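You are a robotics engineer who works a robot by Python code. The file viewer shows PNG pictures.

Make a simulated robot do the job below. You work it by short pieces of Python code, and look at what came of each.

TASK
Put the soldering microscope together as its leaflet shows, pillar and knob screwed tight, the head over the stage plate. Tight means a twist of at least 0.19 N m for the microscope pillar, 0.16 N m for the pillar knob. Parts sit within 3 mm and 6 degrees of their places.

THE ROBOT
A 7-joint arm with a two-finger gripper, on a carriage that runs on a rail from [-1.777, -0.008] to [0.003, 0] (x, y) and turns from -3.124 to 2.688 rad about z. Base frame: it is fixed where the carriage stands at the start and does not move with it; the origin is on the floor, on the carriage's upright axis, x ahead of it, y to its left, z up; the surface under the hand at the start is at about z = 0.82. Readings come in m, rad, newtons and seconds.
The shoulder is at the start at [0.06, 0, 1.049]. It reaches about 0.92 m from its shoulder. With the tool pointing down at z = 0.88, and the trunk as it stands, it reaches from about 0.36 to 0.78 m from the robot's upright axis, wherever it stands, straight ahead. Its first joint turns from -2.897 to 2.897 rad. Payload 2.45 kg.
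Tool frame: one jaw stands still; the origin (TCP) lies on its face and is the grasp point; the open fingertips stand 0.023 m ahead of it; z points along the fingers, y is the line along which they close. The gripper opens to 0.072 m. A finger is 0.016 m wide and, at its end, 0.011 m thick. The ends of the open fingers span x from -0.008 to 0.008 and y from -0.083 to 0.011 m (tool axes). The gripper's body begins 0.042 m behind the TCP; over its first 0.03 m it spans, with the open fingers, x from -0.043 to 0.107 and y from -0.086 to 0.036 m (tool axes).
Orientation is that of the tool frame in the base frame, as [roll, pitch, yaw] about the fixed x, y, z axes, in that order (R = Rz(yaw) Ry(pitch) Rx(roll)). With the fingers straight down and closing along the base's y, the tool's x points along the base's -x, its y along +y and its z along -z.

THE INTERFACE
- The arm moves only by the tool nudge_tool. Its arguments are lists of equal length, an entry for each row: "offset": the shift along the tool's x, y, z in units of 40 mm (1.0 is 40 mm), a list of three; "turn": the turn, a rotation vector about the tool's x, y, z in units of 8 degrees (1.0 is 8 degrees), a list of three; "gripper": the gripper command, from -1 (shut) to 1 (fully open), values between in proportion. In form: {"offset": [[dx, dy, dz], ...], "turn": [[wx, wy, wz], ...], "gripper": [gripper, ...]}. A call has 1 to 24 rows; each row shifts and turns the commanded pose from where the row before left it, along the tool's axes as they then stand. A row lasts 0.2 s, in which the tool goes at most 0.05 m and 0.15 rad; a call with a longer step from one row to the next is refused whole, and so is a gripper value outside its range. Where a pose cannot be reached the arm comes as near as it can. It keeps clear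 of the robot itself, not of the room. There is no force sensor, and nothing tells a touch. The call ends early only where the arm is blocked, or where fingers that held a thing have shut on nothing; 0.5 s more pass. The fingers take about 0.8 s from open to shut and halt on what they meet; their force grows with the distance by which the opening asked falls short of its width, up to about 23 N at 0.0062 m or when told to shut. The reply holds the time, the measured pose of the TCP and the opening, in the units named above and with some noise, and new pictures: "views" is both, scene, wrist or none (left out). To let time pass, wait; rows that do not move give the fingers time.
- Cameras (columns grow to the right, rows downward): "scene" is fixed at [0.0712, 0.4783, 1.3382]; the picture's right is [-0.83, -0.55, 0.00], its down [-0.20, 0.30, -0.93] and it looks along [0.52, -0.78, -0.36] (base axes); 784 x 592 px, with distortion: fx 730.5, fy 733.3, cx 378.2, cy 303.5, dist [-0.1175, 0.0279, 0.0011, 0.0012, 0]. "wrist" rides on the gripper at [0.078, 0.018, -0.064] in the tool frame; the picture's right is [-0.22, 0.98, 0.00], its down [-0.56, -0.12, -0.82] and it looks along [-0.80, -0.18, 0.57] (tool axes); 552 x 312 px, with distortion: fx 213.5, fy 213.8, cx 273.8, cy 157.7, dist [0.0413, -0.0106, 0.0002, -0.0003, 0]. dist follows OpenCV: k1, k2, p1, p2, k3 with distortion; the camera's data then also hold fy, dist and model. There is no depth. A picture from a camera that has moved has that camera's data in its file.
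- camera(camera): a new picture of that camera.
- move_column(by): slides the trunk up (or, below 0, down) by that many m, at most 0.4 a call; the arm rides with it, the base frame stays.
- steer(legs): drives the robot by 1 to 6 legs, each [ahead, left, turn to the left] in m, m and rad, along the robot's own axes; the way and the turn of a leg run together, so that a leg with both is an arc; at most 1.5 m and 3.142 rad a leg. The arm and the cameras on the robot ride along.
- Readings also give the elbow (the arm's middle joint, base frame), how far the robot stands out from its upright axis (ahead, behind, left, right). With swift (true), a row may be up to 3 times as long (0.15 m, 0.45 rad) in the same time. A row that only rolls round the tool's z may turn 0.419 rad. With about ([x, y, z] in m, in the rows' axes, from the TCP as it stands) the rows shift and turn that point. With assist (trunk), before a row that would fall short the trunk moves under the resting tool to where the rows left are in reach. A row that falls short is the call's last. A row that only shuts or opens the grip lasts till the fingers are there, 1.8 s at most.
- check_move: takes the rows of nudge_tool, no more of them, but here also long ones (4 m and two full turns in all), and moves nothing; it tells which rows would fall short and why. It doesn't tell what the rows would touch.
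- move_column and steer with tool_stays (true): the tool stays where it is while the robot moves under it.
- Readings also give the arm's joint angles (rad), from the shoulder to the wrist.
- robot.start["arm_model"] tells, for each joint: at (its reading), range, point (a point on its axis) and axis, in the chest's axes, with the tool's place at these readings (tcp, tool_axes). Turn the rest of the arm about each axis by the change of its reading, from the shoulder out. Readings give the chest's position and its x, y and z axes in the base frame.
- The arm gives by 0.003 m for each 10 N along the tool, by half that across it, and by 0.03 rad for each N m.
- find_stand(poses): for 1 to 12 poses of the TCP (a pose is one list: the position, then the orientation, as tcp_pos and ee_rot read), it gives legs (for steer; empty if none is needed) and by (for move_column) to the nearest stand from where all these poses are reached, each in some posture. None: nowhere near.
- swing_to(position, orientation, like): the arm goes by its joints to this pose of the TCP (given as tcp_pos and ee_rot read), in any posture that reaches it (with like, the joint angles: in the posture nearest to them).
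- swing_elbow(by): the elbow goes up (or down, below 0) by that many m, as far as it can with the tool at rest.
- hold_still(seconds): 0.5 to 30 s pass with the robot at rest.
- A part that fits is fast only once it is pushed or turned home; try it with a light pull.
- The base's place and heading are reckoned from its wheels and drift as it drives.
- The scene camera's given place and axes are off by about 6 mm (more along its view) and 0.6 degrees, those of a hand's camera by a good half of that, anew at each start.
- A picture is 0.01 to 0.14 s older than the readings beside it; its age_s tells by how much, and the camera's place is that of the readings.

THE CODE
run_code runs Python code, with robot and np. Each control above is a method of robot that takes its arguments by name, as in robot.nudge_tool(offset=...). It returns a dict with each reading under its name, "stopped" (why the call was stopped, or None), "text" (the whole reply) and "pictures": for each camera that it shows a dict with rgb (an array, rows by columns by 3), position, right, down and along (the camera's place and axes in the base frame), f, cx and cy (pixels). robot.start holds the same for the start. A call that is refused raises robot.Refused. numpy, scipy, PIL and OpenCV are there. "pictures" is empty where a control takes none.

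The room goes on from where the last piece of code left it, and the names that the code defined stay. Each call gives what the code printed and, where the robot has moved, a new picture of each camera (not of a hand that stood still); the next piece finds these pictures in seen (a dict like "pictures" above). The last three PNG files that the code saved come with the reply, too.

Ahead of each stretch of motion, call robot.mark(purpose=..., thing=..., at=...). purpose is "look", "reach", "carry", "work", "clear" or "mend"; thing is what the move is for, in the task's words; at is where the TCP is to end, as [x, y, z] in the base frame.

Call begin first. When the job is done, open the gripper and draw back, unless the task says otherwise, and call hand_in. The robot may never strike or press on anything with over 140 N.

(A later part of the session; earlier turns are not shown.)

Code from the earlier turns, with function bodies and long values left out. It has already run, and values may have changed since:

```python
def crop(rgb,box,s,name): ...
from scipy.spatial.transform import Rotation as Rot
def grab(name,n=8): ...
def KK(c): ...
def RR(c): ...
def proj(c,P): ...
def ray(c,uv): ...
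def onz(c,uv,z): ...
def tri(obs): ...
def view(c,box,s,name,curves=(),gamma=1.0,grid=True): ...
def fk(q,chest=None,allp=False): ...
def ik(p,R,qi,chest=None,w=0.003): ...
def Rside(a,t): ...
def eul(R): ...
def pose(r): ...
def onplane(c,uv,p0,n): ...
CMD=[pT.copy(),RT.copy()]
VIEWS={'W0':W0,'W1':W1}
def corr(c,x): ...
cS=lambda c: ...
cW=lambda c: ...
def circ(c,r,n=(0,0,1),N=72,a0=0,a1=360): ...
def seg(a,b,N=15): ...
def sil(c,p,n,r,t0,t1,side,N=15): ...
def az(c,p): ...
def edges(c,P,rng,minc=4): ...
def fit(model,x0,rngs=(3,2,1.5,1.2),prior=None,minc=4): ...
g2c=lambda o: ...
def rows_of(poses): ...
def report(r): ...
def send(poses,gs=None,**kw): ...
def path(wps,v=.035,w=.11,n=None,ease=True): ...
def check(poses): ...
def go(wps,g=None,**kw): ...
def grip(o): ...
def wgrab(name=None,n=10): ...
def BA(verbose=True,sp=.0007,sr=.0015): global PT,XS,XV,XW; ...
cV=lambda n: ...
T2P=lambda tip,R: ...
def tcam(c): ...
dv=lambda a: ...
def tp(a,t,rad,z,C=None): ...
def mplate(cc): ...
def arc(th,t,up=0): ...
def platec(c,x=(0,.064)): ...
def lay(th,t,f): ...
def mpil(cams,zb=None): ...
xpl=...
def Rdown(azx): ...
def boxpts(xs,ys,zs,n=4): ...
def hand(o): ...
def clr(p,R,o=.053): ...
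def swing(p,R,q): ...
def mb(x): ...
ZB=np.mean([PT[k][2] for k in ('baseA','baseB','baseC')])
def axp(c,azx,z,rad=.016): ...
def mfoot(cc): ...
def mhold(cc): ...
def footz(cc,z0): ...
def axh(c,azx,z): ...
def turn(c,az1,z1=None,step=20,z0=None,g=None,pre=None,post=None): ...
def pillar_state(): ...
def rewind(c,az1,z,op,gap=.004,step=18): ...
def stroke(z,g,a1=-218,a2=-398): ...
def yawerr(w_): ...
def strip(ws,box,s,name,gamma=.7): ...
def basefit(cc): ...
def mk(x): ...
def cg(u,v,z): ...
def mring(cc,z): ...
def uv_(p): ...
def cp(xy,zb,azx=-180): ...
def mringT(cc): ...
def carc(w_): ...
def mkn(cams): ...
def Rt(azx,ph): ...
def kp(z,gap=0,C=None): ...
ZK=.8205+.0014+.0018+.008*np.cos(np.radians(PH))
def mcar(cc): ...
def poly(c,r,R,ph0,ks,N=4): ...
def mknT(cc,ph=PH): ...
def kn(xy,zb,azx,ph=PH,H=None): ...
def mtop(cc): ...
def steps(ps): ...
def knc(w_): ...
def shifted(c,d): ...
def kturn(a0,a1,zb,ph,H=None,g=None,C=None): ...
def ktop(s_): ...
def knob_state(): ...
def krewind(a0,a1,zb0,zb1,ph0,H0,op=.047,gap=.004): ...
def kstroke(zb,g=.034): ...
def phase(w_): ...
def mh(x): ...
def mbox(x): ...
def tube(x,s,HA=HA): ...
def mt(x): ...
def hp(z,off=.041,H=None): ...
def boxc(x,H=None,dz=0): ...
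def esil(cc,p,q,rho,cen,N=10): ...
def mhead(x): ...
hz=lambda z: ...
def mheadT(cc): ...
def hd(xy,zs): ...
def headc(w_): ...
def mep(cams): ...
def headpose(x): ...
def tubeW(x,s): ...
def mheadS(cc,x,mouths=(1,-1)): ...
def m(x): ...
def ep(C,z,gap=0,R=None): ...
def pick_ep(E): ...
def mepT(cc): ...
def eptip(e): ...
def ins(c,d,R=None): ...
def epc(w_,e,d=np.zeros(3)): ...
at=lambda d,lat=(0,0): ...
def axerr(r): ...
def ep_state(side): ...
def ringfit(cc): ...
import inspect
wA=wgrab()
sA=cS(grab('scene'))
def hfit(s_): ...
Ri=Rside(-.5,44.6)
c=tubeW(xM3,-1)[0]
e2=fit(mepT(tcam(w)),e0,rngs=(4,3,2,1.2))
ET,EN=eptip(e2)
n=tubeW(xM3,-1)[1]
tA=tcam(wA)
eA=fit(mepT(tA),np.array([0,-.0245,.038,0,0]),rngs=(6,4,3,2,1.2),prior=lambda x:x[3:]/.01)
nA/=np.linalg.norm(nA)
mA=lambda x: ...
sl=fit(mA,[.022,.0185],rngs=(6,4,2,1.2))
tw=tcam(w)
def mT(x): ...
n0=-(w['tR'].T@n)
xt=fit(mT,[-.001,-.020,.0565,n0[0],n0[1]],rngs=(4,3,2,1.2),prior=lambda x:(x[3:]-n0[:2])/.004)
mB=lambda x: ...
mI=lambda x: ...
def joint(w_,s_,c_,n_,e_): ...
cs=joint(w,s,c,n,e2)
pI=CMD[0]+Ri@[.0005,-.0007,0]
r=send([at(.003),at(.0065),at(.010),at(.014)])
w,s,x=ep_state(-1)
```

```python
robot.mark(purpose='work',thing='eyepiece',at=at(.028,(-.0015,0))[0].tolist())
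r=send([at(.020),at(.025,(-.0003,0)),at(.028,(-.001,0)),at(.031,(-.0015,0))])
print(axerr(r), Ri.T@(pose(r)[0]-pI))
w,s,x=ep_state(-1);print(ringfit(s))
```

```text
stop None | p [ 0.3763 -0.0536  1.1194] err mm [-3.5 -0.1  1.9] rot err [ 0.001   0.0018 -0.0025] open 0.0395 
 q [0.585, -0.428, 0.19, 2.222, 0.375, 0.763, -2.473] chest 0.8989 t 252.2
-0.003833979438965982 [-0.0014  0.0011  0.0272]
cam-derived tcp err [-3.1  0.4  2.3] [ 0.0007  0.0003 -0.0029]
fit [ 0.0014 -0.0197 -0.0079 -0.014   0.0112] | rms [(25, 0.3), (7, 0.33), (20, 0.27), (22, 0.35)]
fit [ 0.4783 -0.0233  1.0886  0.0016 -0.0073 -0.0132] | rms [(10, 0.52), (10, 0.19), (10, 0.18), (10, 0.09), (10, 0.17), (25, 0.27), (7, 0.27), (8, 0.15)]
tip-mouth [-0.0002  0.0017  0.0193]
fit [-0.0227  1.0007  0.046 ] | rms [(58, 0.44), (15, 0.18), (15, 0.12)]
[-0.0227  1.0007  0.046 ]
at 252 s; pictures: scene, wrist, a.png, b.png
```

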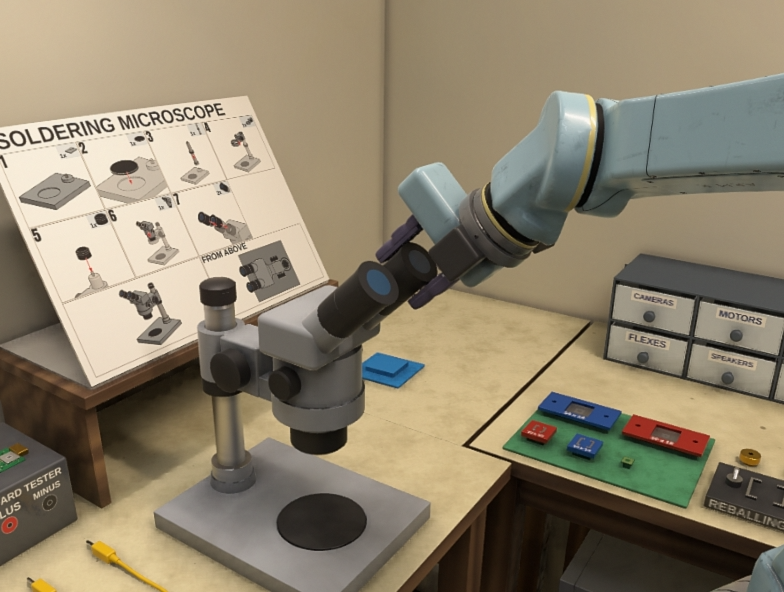

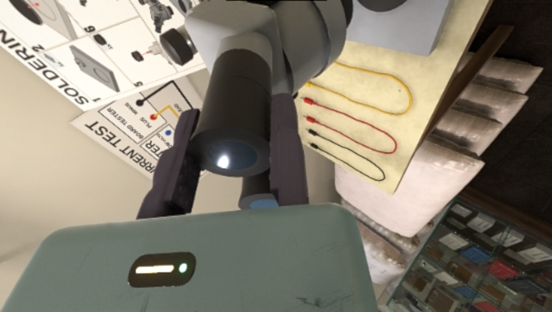

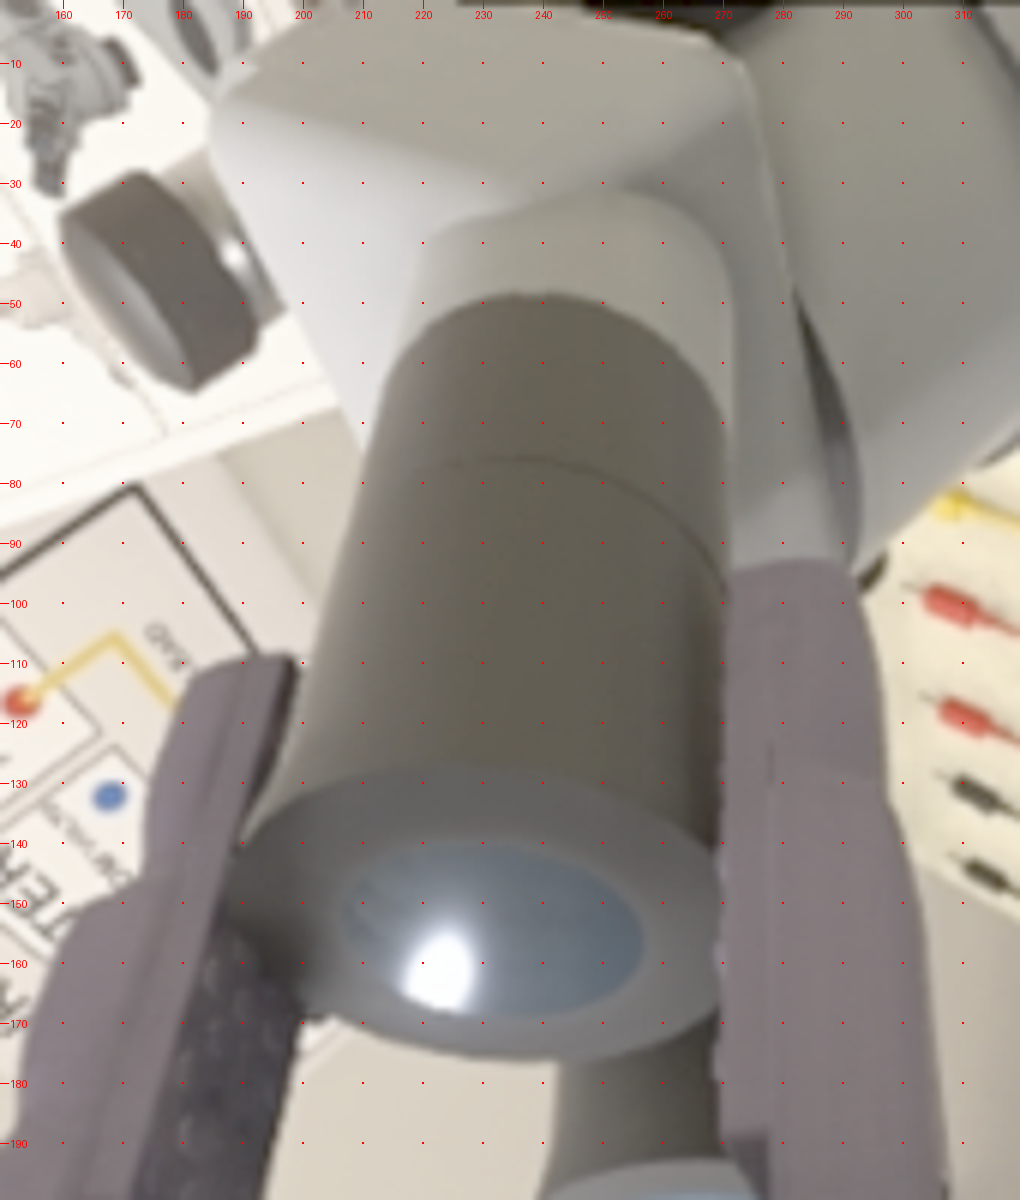

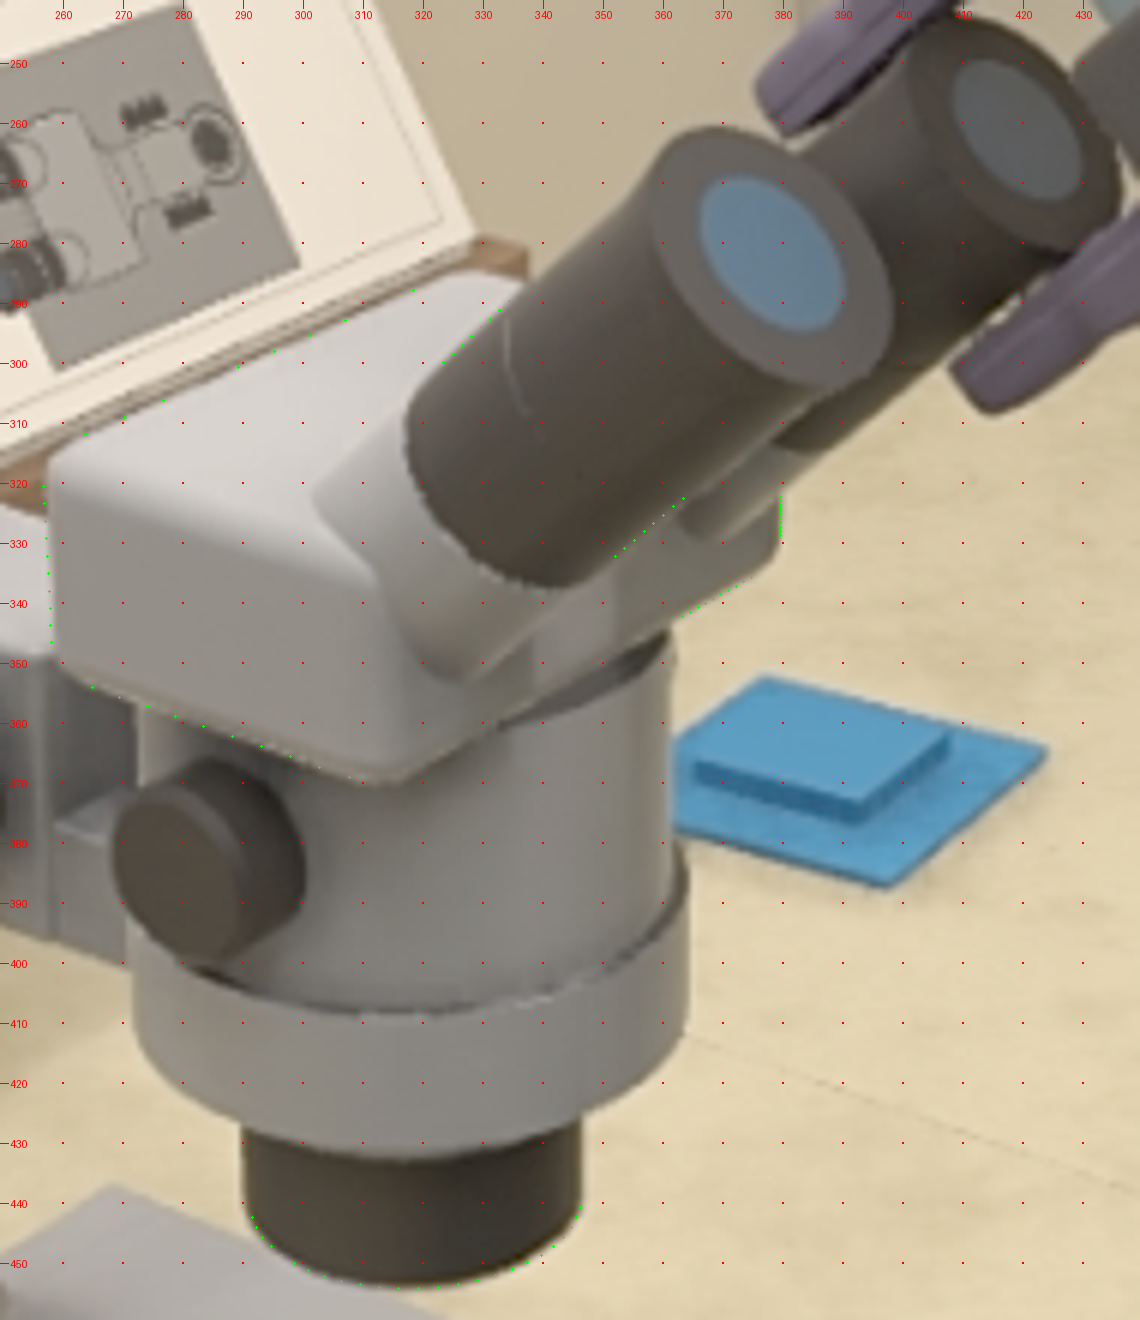

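```python
robot.mark(purpose='work',thing='eyepiece',at=at(.028,(-.003,0))[0].tolist())
r=send([at(.032,(-.0023,0)),at(.0325,(-.003,0))])
print(axerr(r), Ri.T@(pose(r)[0]-pI))
w,s,x=ep_state(-1);print(ringfit(s))
```

```text
stop None | p [ 0.3766 -0.0531  1.12  ] err mm [-4.3 -1.1  3.6] rot err [-0.     -0.0042 -0.0045] open 0.0395 
 q [0.583, -0.429, 0.194, 2.225, 0.38, 0.752, -2.466] chest 0.8988 t 252.9
-0.0055447783507799765 [-0.0019  0.0005  0.027 ]
cam-derived tcp err [-3.5  0.2  3.7] [ 0.0024 -0.0049 -0.0059]
fit [ 0.001  -0.0196 -0.008   0.0027  0.0162] | rms [(27, 0.41), (8, 0.51), (19, 0.16), (18, 0.31)]
fit [ 0.4784 -0.0227  1.0887  0.0011 -0.0073 -0.0193] | rms [(10, 0.39), (10, 0.24), (10, 0.37), (10, 0.1), (10, 0.29), (25, 0.23), (7, 0.47), (8, 0.18)]
tip-mouth [0.0005 0.0012 0.0193]
fit [-0.0221  1.0007  0.046 ] | rms [(58, 0.42), (15, 0.33), (15, 0.12)]
[-0.0221  1.0007  0.046 ]
at 253 s; pictures: scene, wrist, a.png, b.png
```

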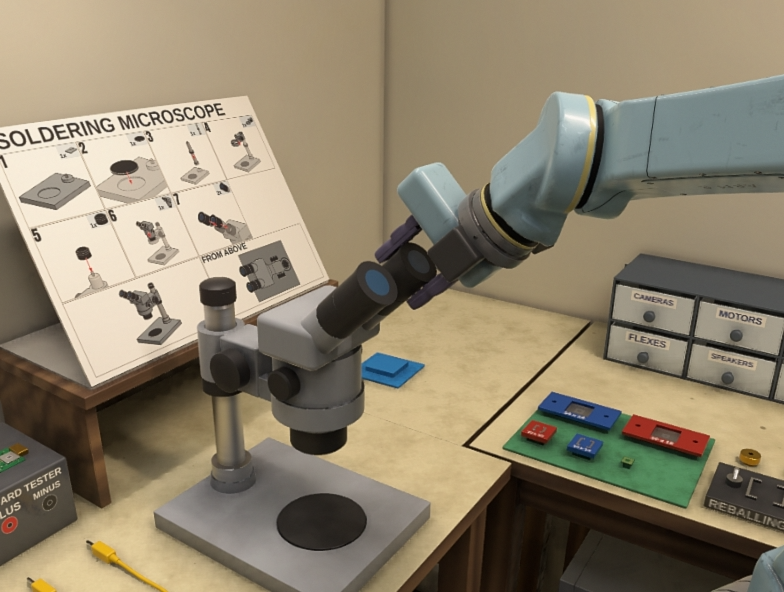

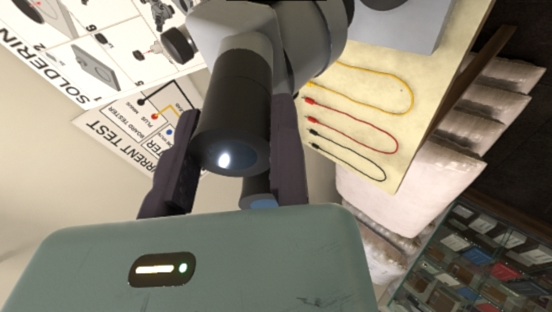

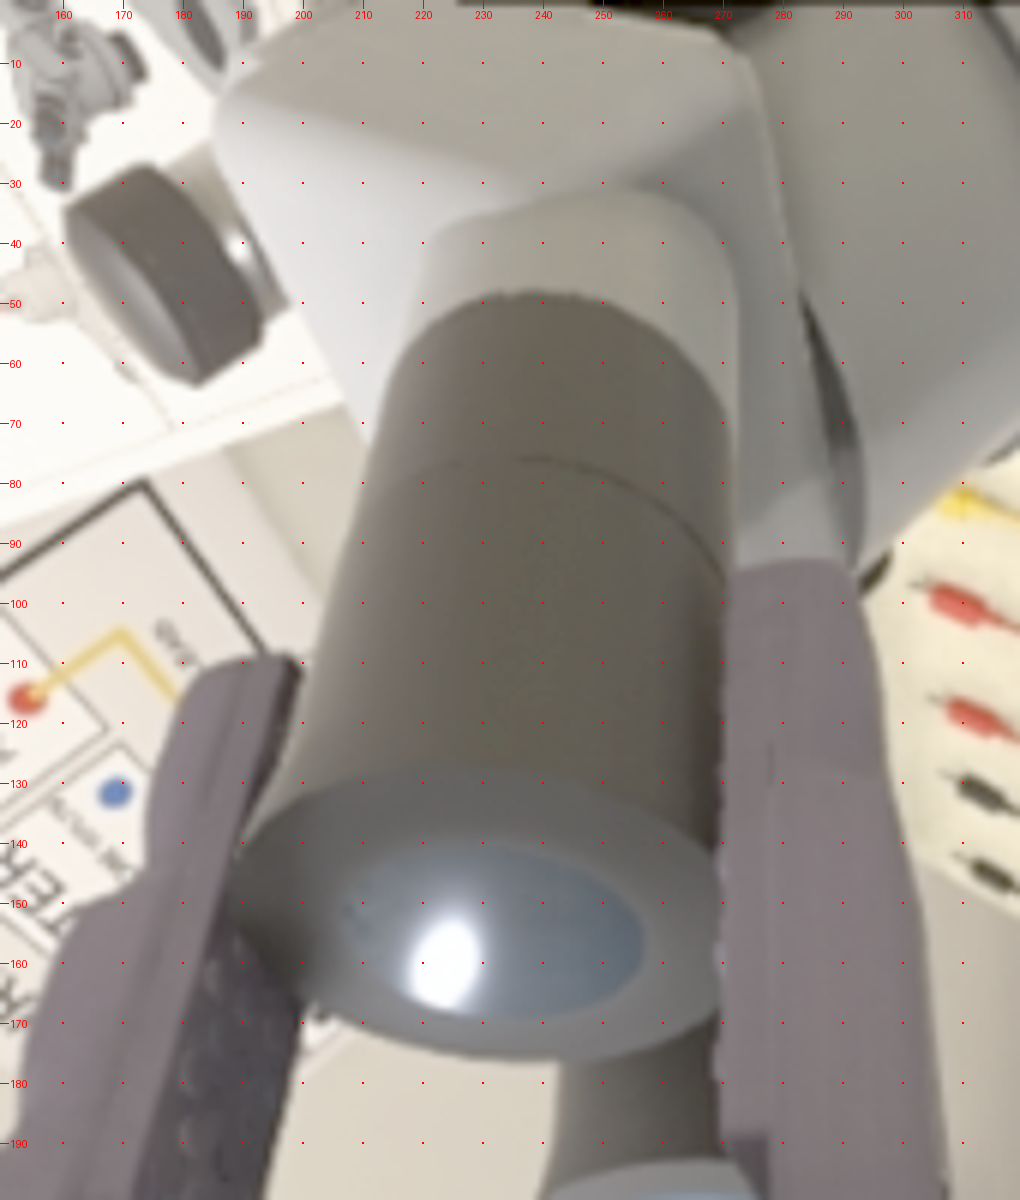

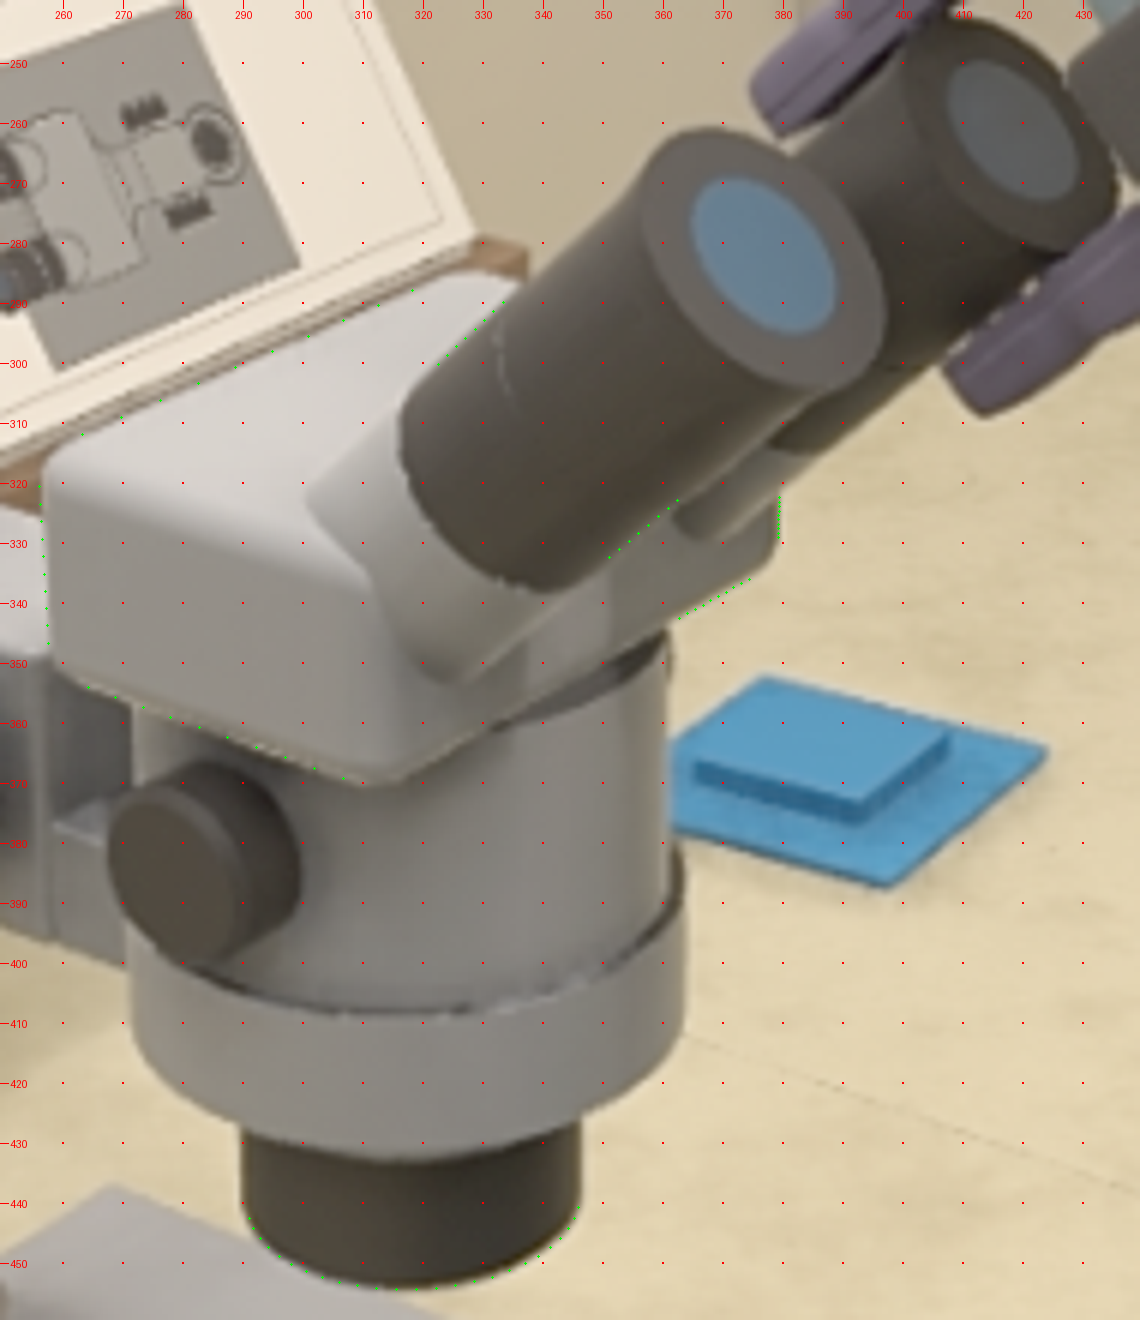

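```python
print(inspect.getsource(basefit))
s=cS(grab('scene'))
try: print(basefit(s))
except Exception as ex: print(ex)
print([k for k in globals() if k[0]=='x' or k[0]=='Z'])
```

```text
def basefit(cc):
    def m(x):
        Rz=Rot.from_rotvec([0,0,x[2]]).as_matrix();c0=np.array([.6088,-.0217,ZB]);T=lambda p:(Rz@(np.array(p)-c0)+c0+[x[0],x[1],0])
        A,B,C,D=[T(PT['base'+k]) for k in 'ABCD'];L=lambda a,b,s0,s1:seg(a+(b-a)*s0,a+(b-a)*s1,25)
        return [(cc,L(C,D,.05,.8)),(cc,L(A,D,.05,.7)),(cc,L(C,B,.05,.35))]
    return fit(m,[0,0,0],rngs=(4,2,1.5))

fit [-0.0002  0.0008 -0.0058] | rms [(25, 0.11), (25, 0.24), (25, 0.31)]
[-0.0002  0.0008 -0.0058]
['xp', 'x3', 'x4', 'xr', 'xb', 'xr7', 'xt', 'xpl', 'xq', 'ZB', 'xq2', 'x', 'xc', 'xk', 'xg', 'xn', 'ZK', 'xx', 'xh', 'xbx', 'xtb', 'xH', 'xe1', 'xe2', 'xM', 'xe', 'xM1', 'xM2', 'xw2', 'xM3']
at 253 s; pictures: none, as the robot has not moved
```

```python
print(ZB,ZK,xpl,list(VIEWS.keys()))
print('start',basefit(cS(robot.start['pictures']['scene'])) if True else 0)
print('sA',basefit(sA))
def platefit(cc):
    m=lambda x:[(cc,circ([x[0],x[1],x[2]],x[3],N=90))]
    return fit(m,[.4788,-.0214,ZB,.045],rngs=(4,3,2,1.2),prior=lambda x:np.array([(x[2]-ZB)/.00002]))
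print(platefit(sA));xpp=platefit(s)
view(s,(140,420,450,592),4,'a.png',[circ(xpp[:3],xpp[3])],gamma=.7)
```

```text
0.8411213511478414 0.8314949605182819 [ 0.6604 -0.1724  0.8203  0.016   0.0229  0.1078  0.0217  0.1206] ['W0', 'W1', 'W2', 'W3', 'W4', 'W6', 'W7', 'W8', 'W9', 'W10', 'W11', 'W12', 'W13', 'W14', 'W17', 'W28', 'W29', 'W30', 'W31', 'W33', 'W34', 'W35', 'W45', 'W47', 'W49', 'W50', 'W51', 'W52', 'W54']
fit [-0.0003  0.0007 -0.0035] | rms [(25, 0.11), (25, 0.27), (25, 0.24)]
start [-0.0003  0.0007 -0.0035]
fit [-0.0001  0.0008 -0.0067] | rms [(25, 0.14), (25, 0.33), (25, 0.28)]
sA [-0.0001  0.0008 -0.0067]
fit [ 0.4788 -0.0223  0.8411  0.0484] | rms [(90, 0.19)]
[ 0.4788 -0.0223  0.8411  0.0484]
fit [ 0.4789 -0.0223  0.8411  0.0484] | rms [(90, 0.19)]
at 253 s; pictures: a.png
```

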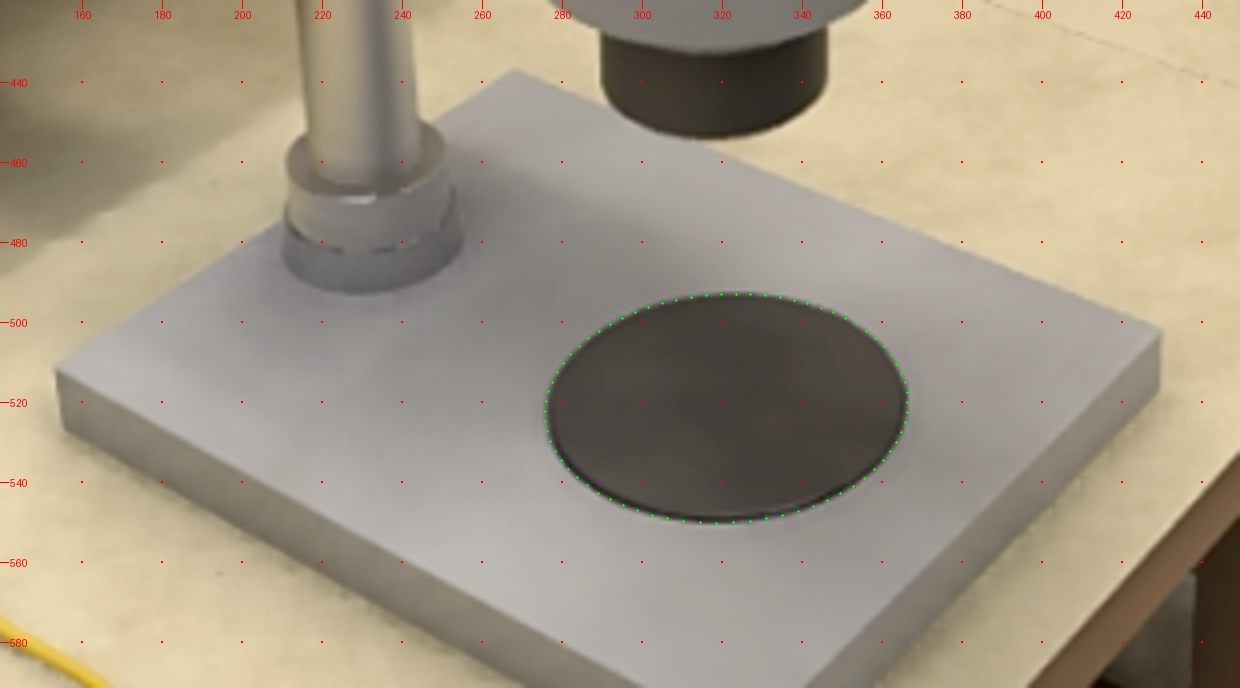

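```python
robot.mark(purpose='work',thing='eyepiece',at=at(.0258,(-.0022,0))[0].tolist())
r=send([at(.0258,(-.0022,0))])
print(axerr(r), Ri.T@(pose(r)[0]-pI))
w,s,x=ep_state(-1);print(ringfit(s))
```

```text
stop None | p [ 0.3763 -0.0527  1.1201] err mm [ 0.2  0.1 -1. ] rot err [ 0.      0.0028 -0.0025] open 0.0395 
 q [0.585, -0.433, 0.192, 2.222, 0.368, 0.766, -2.466] chest 0.8999 t 253.4
0.0008689212554277206 [-0.0023  0.0006  0.0267]
cam-derived tcp err [ 0.9  0.2 -1.1] [ 0.0035  0.0018 -0.0039]
fit [ 0.0012 -0.0193 -0.0081  0.0165  0.0016] | rms [(25, 0.45), (14, 0.47), (19, 0.19), (24, 0.21)]
fit [ 0.4783 -0.0227  1.0887  0.0012 -0.0074 -0.02  ] | rms [(10, 0.39), (10, 0.22), (10, 0.4), (10, 0.06), (10, 0.26), (25, 0.21), (7, 0.52), (8, 0.17)]
tip-mouth [0.0017 0.0011 0.019 ]
fit [-0.0221  1.0007  0.046 ] | rms [(59, 0.44), (15, 0.32), (15, 0.09)]
[-0.0221  1.0007  0.046 ]
at 253 s; pictures: scene, wrist, a.png, b.png
```

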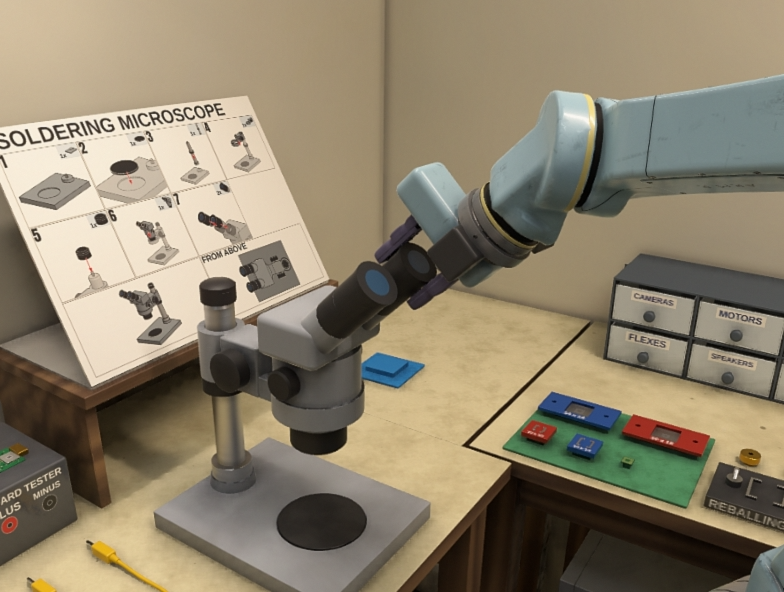

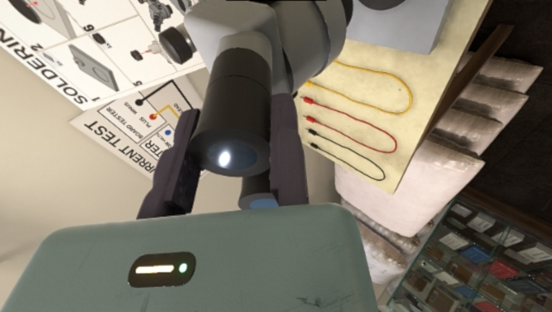

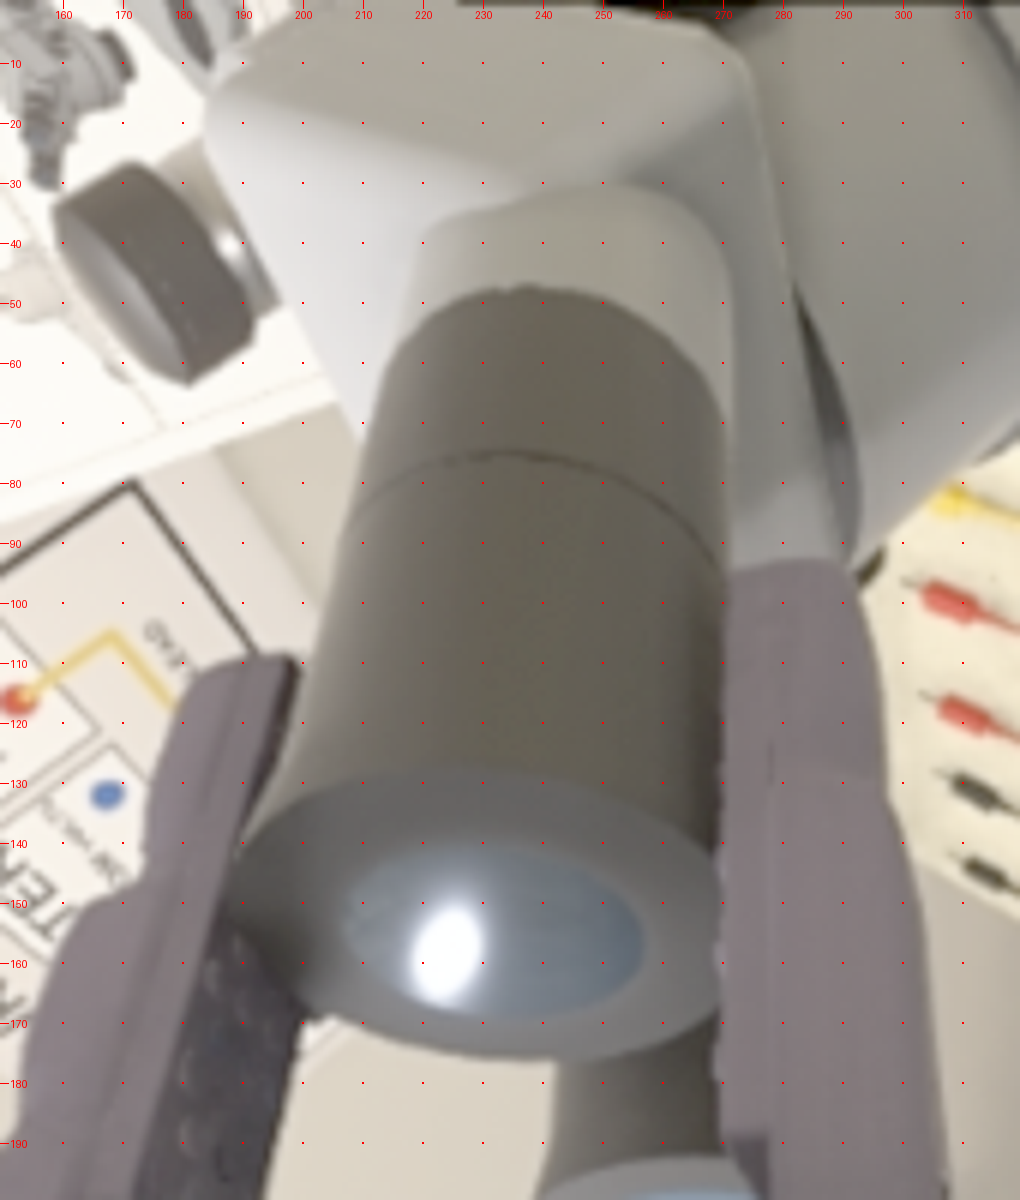

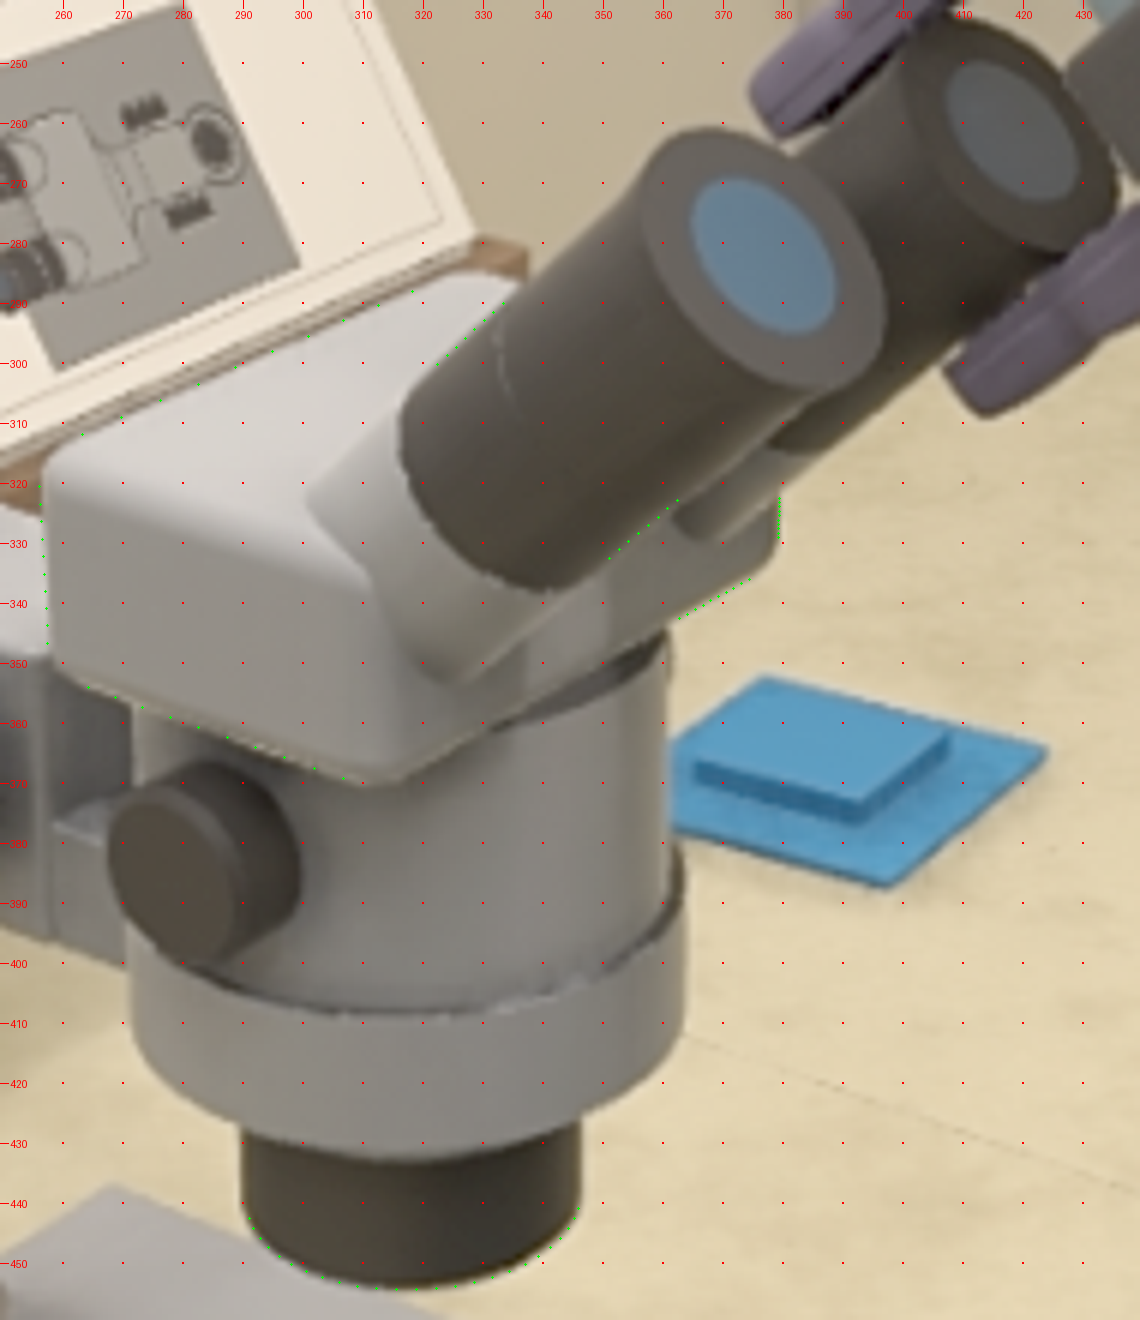

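```python
robot.mark(purpose='work',thing='eyepiece',at=at(.024,(-.0022,0))[0].tolist())
r=send([at(.024,(-.0022,0))])
print(axerr(r), Ri.T@(pose(r)[0]-pI))
w,s,x=ep_state(-1);print(ringfit(s))
```

```text
stop None | p [ 0.3744 -0.052   1.1219] err mm [-0.4  0.8 -0.5] rot err [ 0.001   0.0048 -0.0025] open 0.0395 
 q [0.583, -0.435, 0.19, 2.22, 0.365, 0.773, -2.466] chest 0.9 t 254.0
4.789832062050798e-05 [-0.003   0.0007  0.024 ]
cam-derived tcp err [ 0.1  2.2 -2. ] [ 0.0011  0.0037 -0.0022]
fit [ 0.0004 -0.0196 -0.0075  0.0144 -0.0101] | rms [(29, 0.53), (14, 0.2), (19, 0.31), (22, 0.6)]
fit [ 0.4783 -0.0227  1.0886  0.0011 -0.0073 -0.0199] | rms [(10, 0.44), (10, 0.19), (10, 0.23), (10, 0.13), (10, 0.21), (25, 0.23), (6, 0.28), (8, 0.14)]
tip-mouth [-0.0006  0.0007  0.0176]
fit [-0.0222  1.0007  0.046 ] | rms [(59, 0.45), (15, 0.29), (15, 0.12)]
[-0.0222  1.0007  0.046 ]
at 254 s; pictures: scene, wrist, a.png, b.png
```

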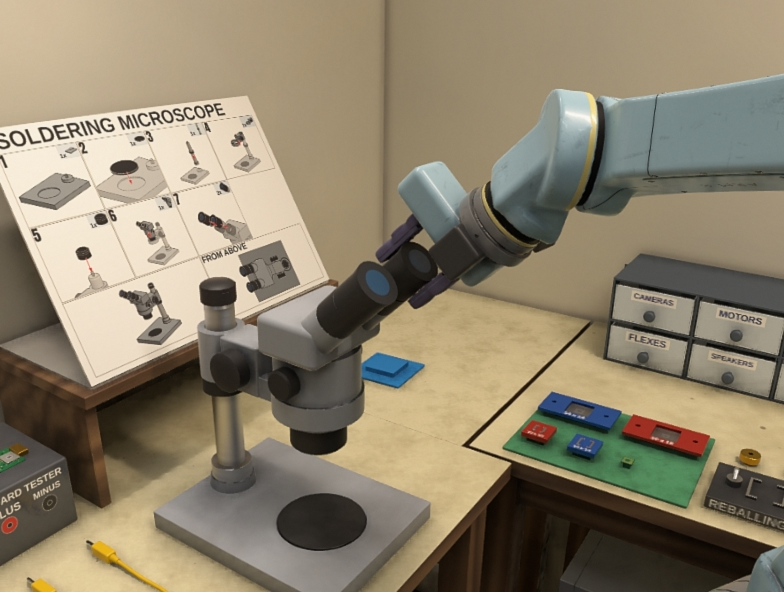

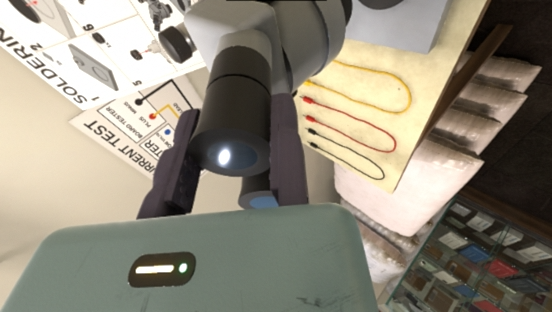

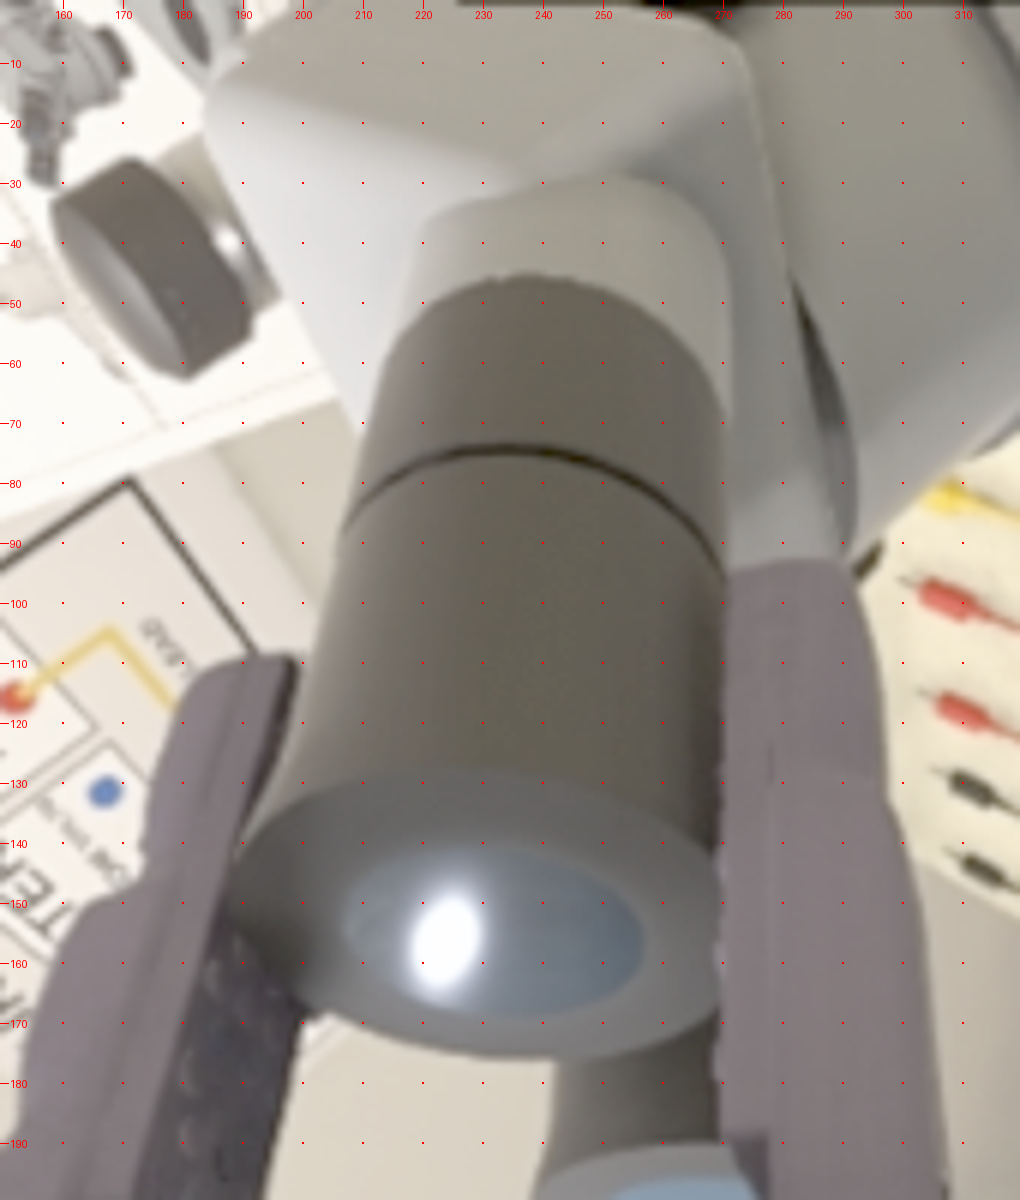

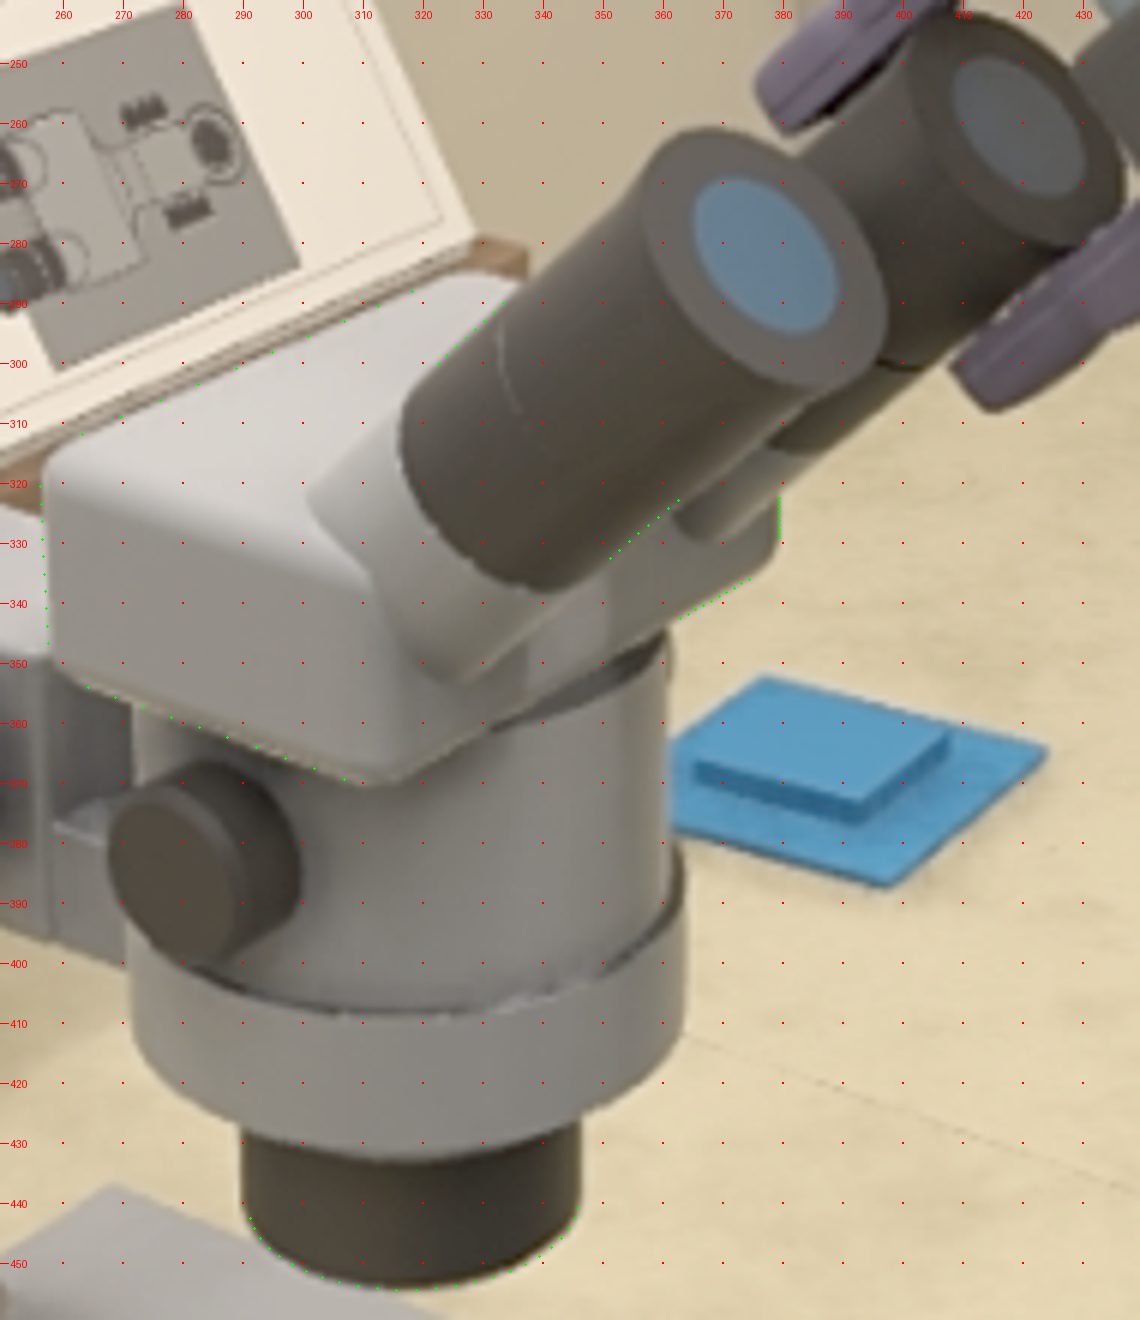

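```python
s=grab('scene',30)
view(s,(180,178,262,250),13,'a.png');view(s,(55,195,320,365),4,'b.png');view(s,(0,110,275,225),4,'c.png')
L=(-.0022,0)
out=[at(.0275,L),at(.0255,(L[0],.004)),at(.008,(L[0],.005)),at(-.018,(L[0],.005)),at(-.045,(.008,.005)),at(-.065,(.035,.005)),at(-.075,(.07,.005)),at(-.078,(.09,.005))]
print(check(out),out[-1][0])
```

```text
every row is in reach [ 0.2979 -0.1443  1.1905]
at 254 s; pictures: scene, wrist, a.png, b.png, c.png
```

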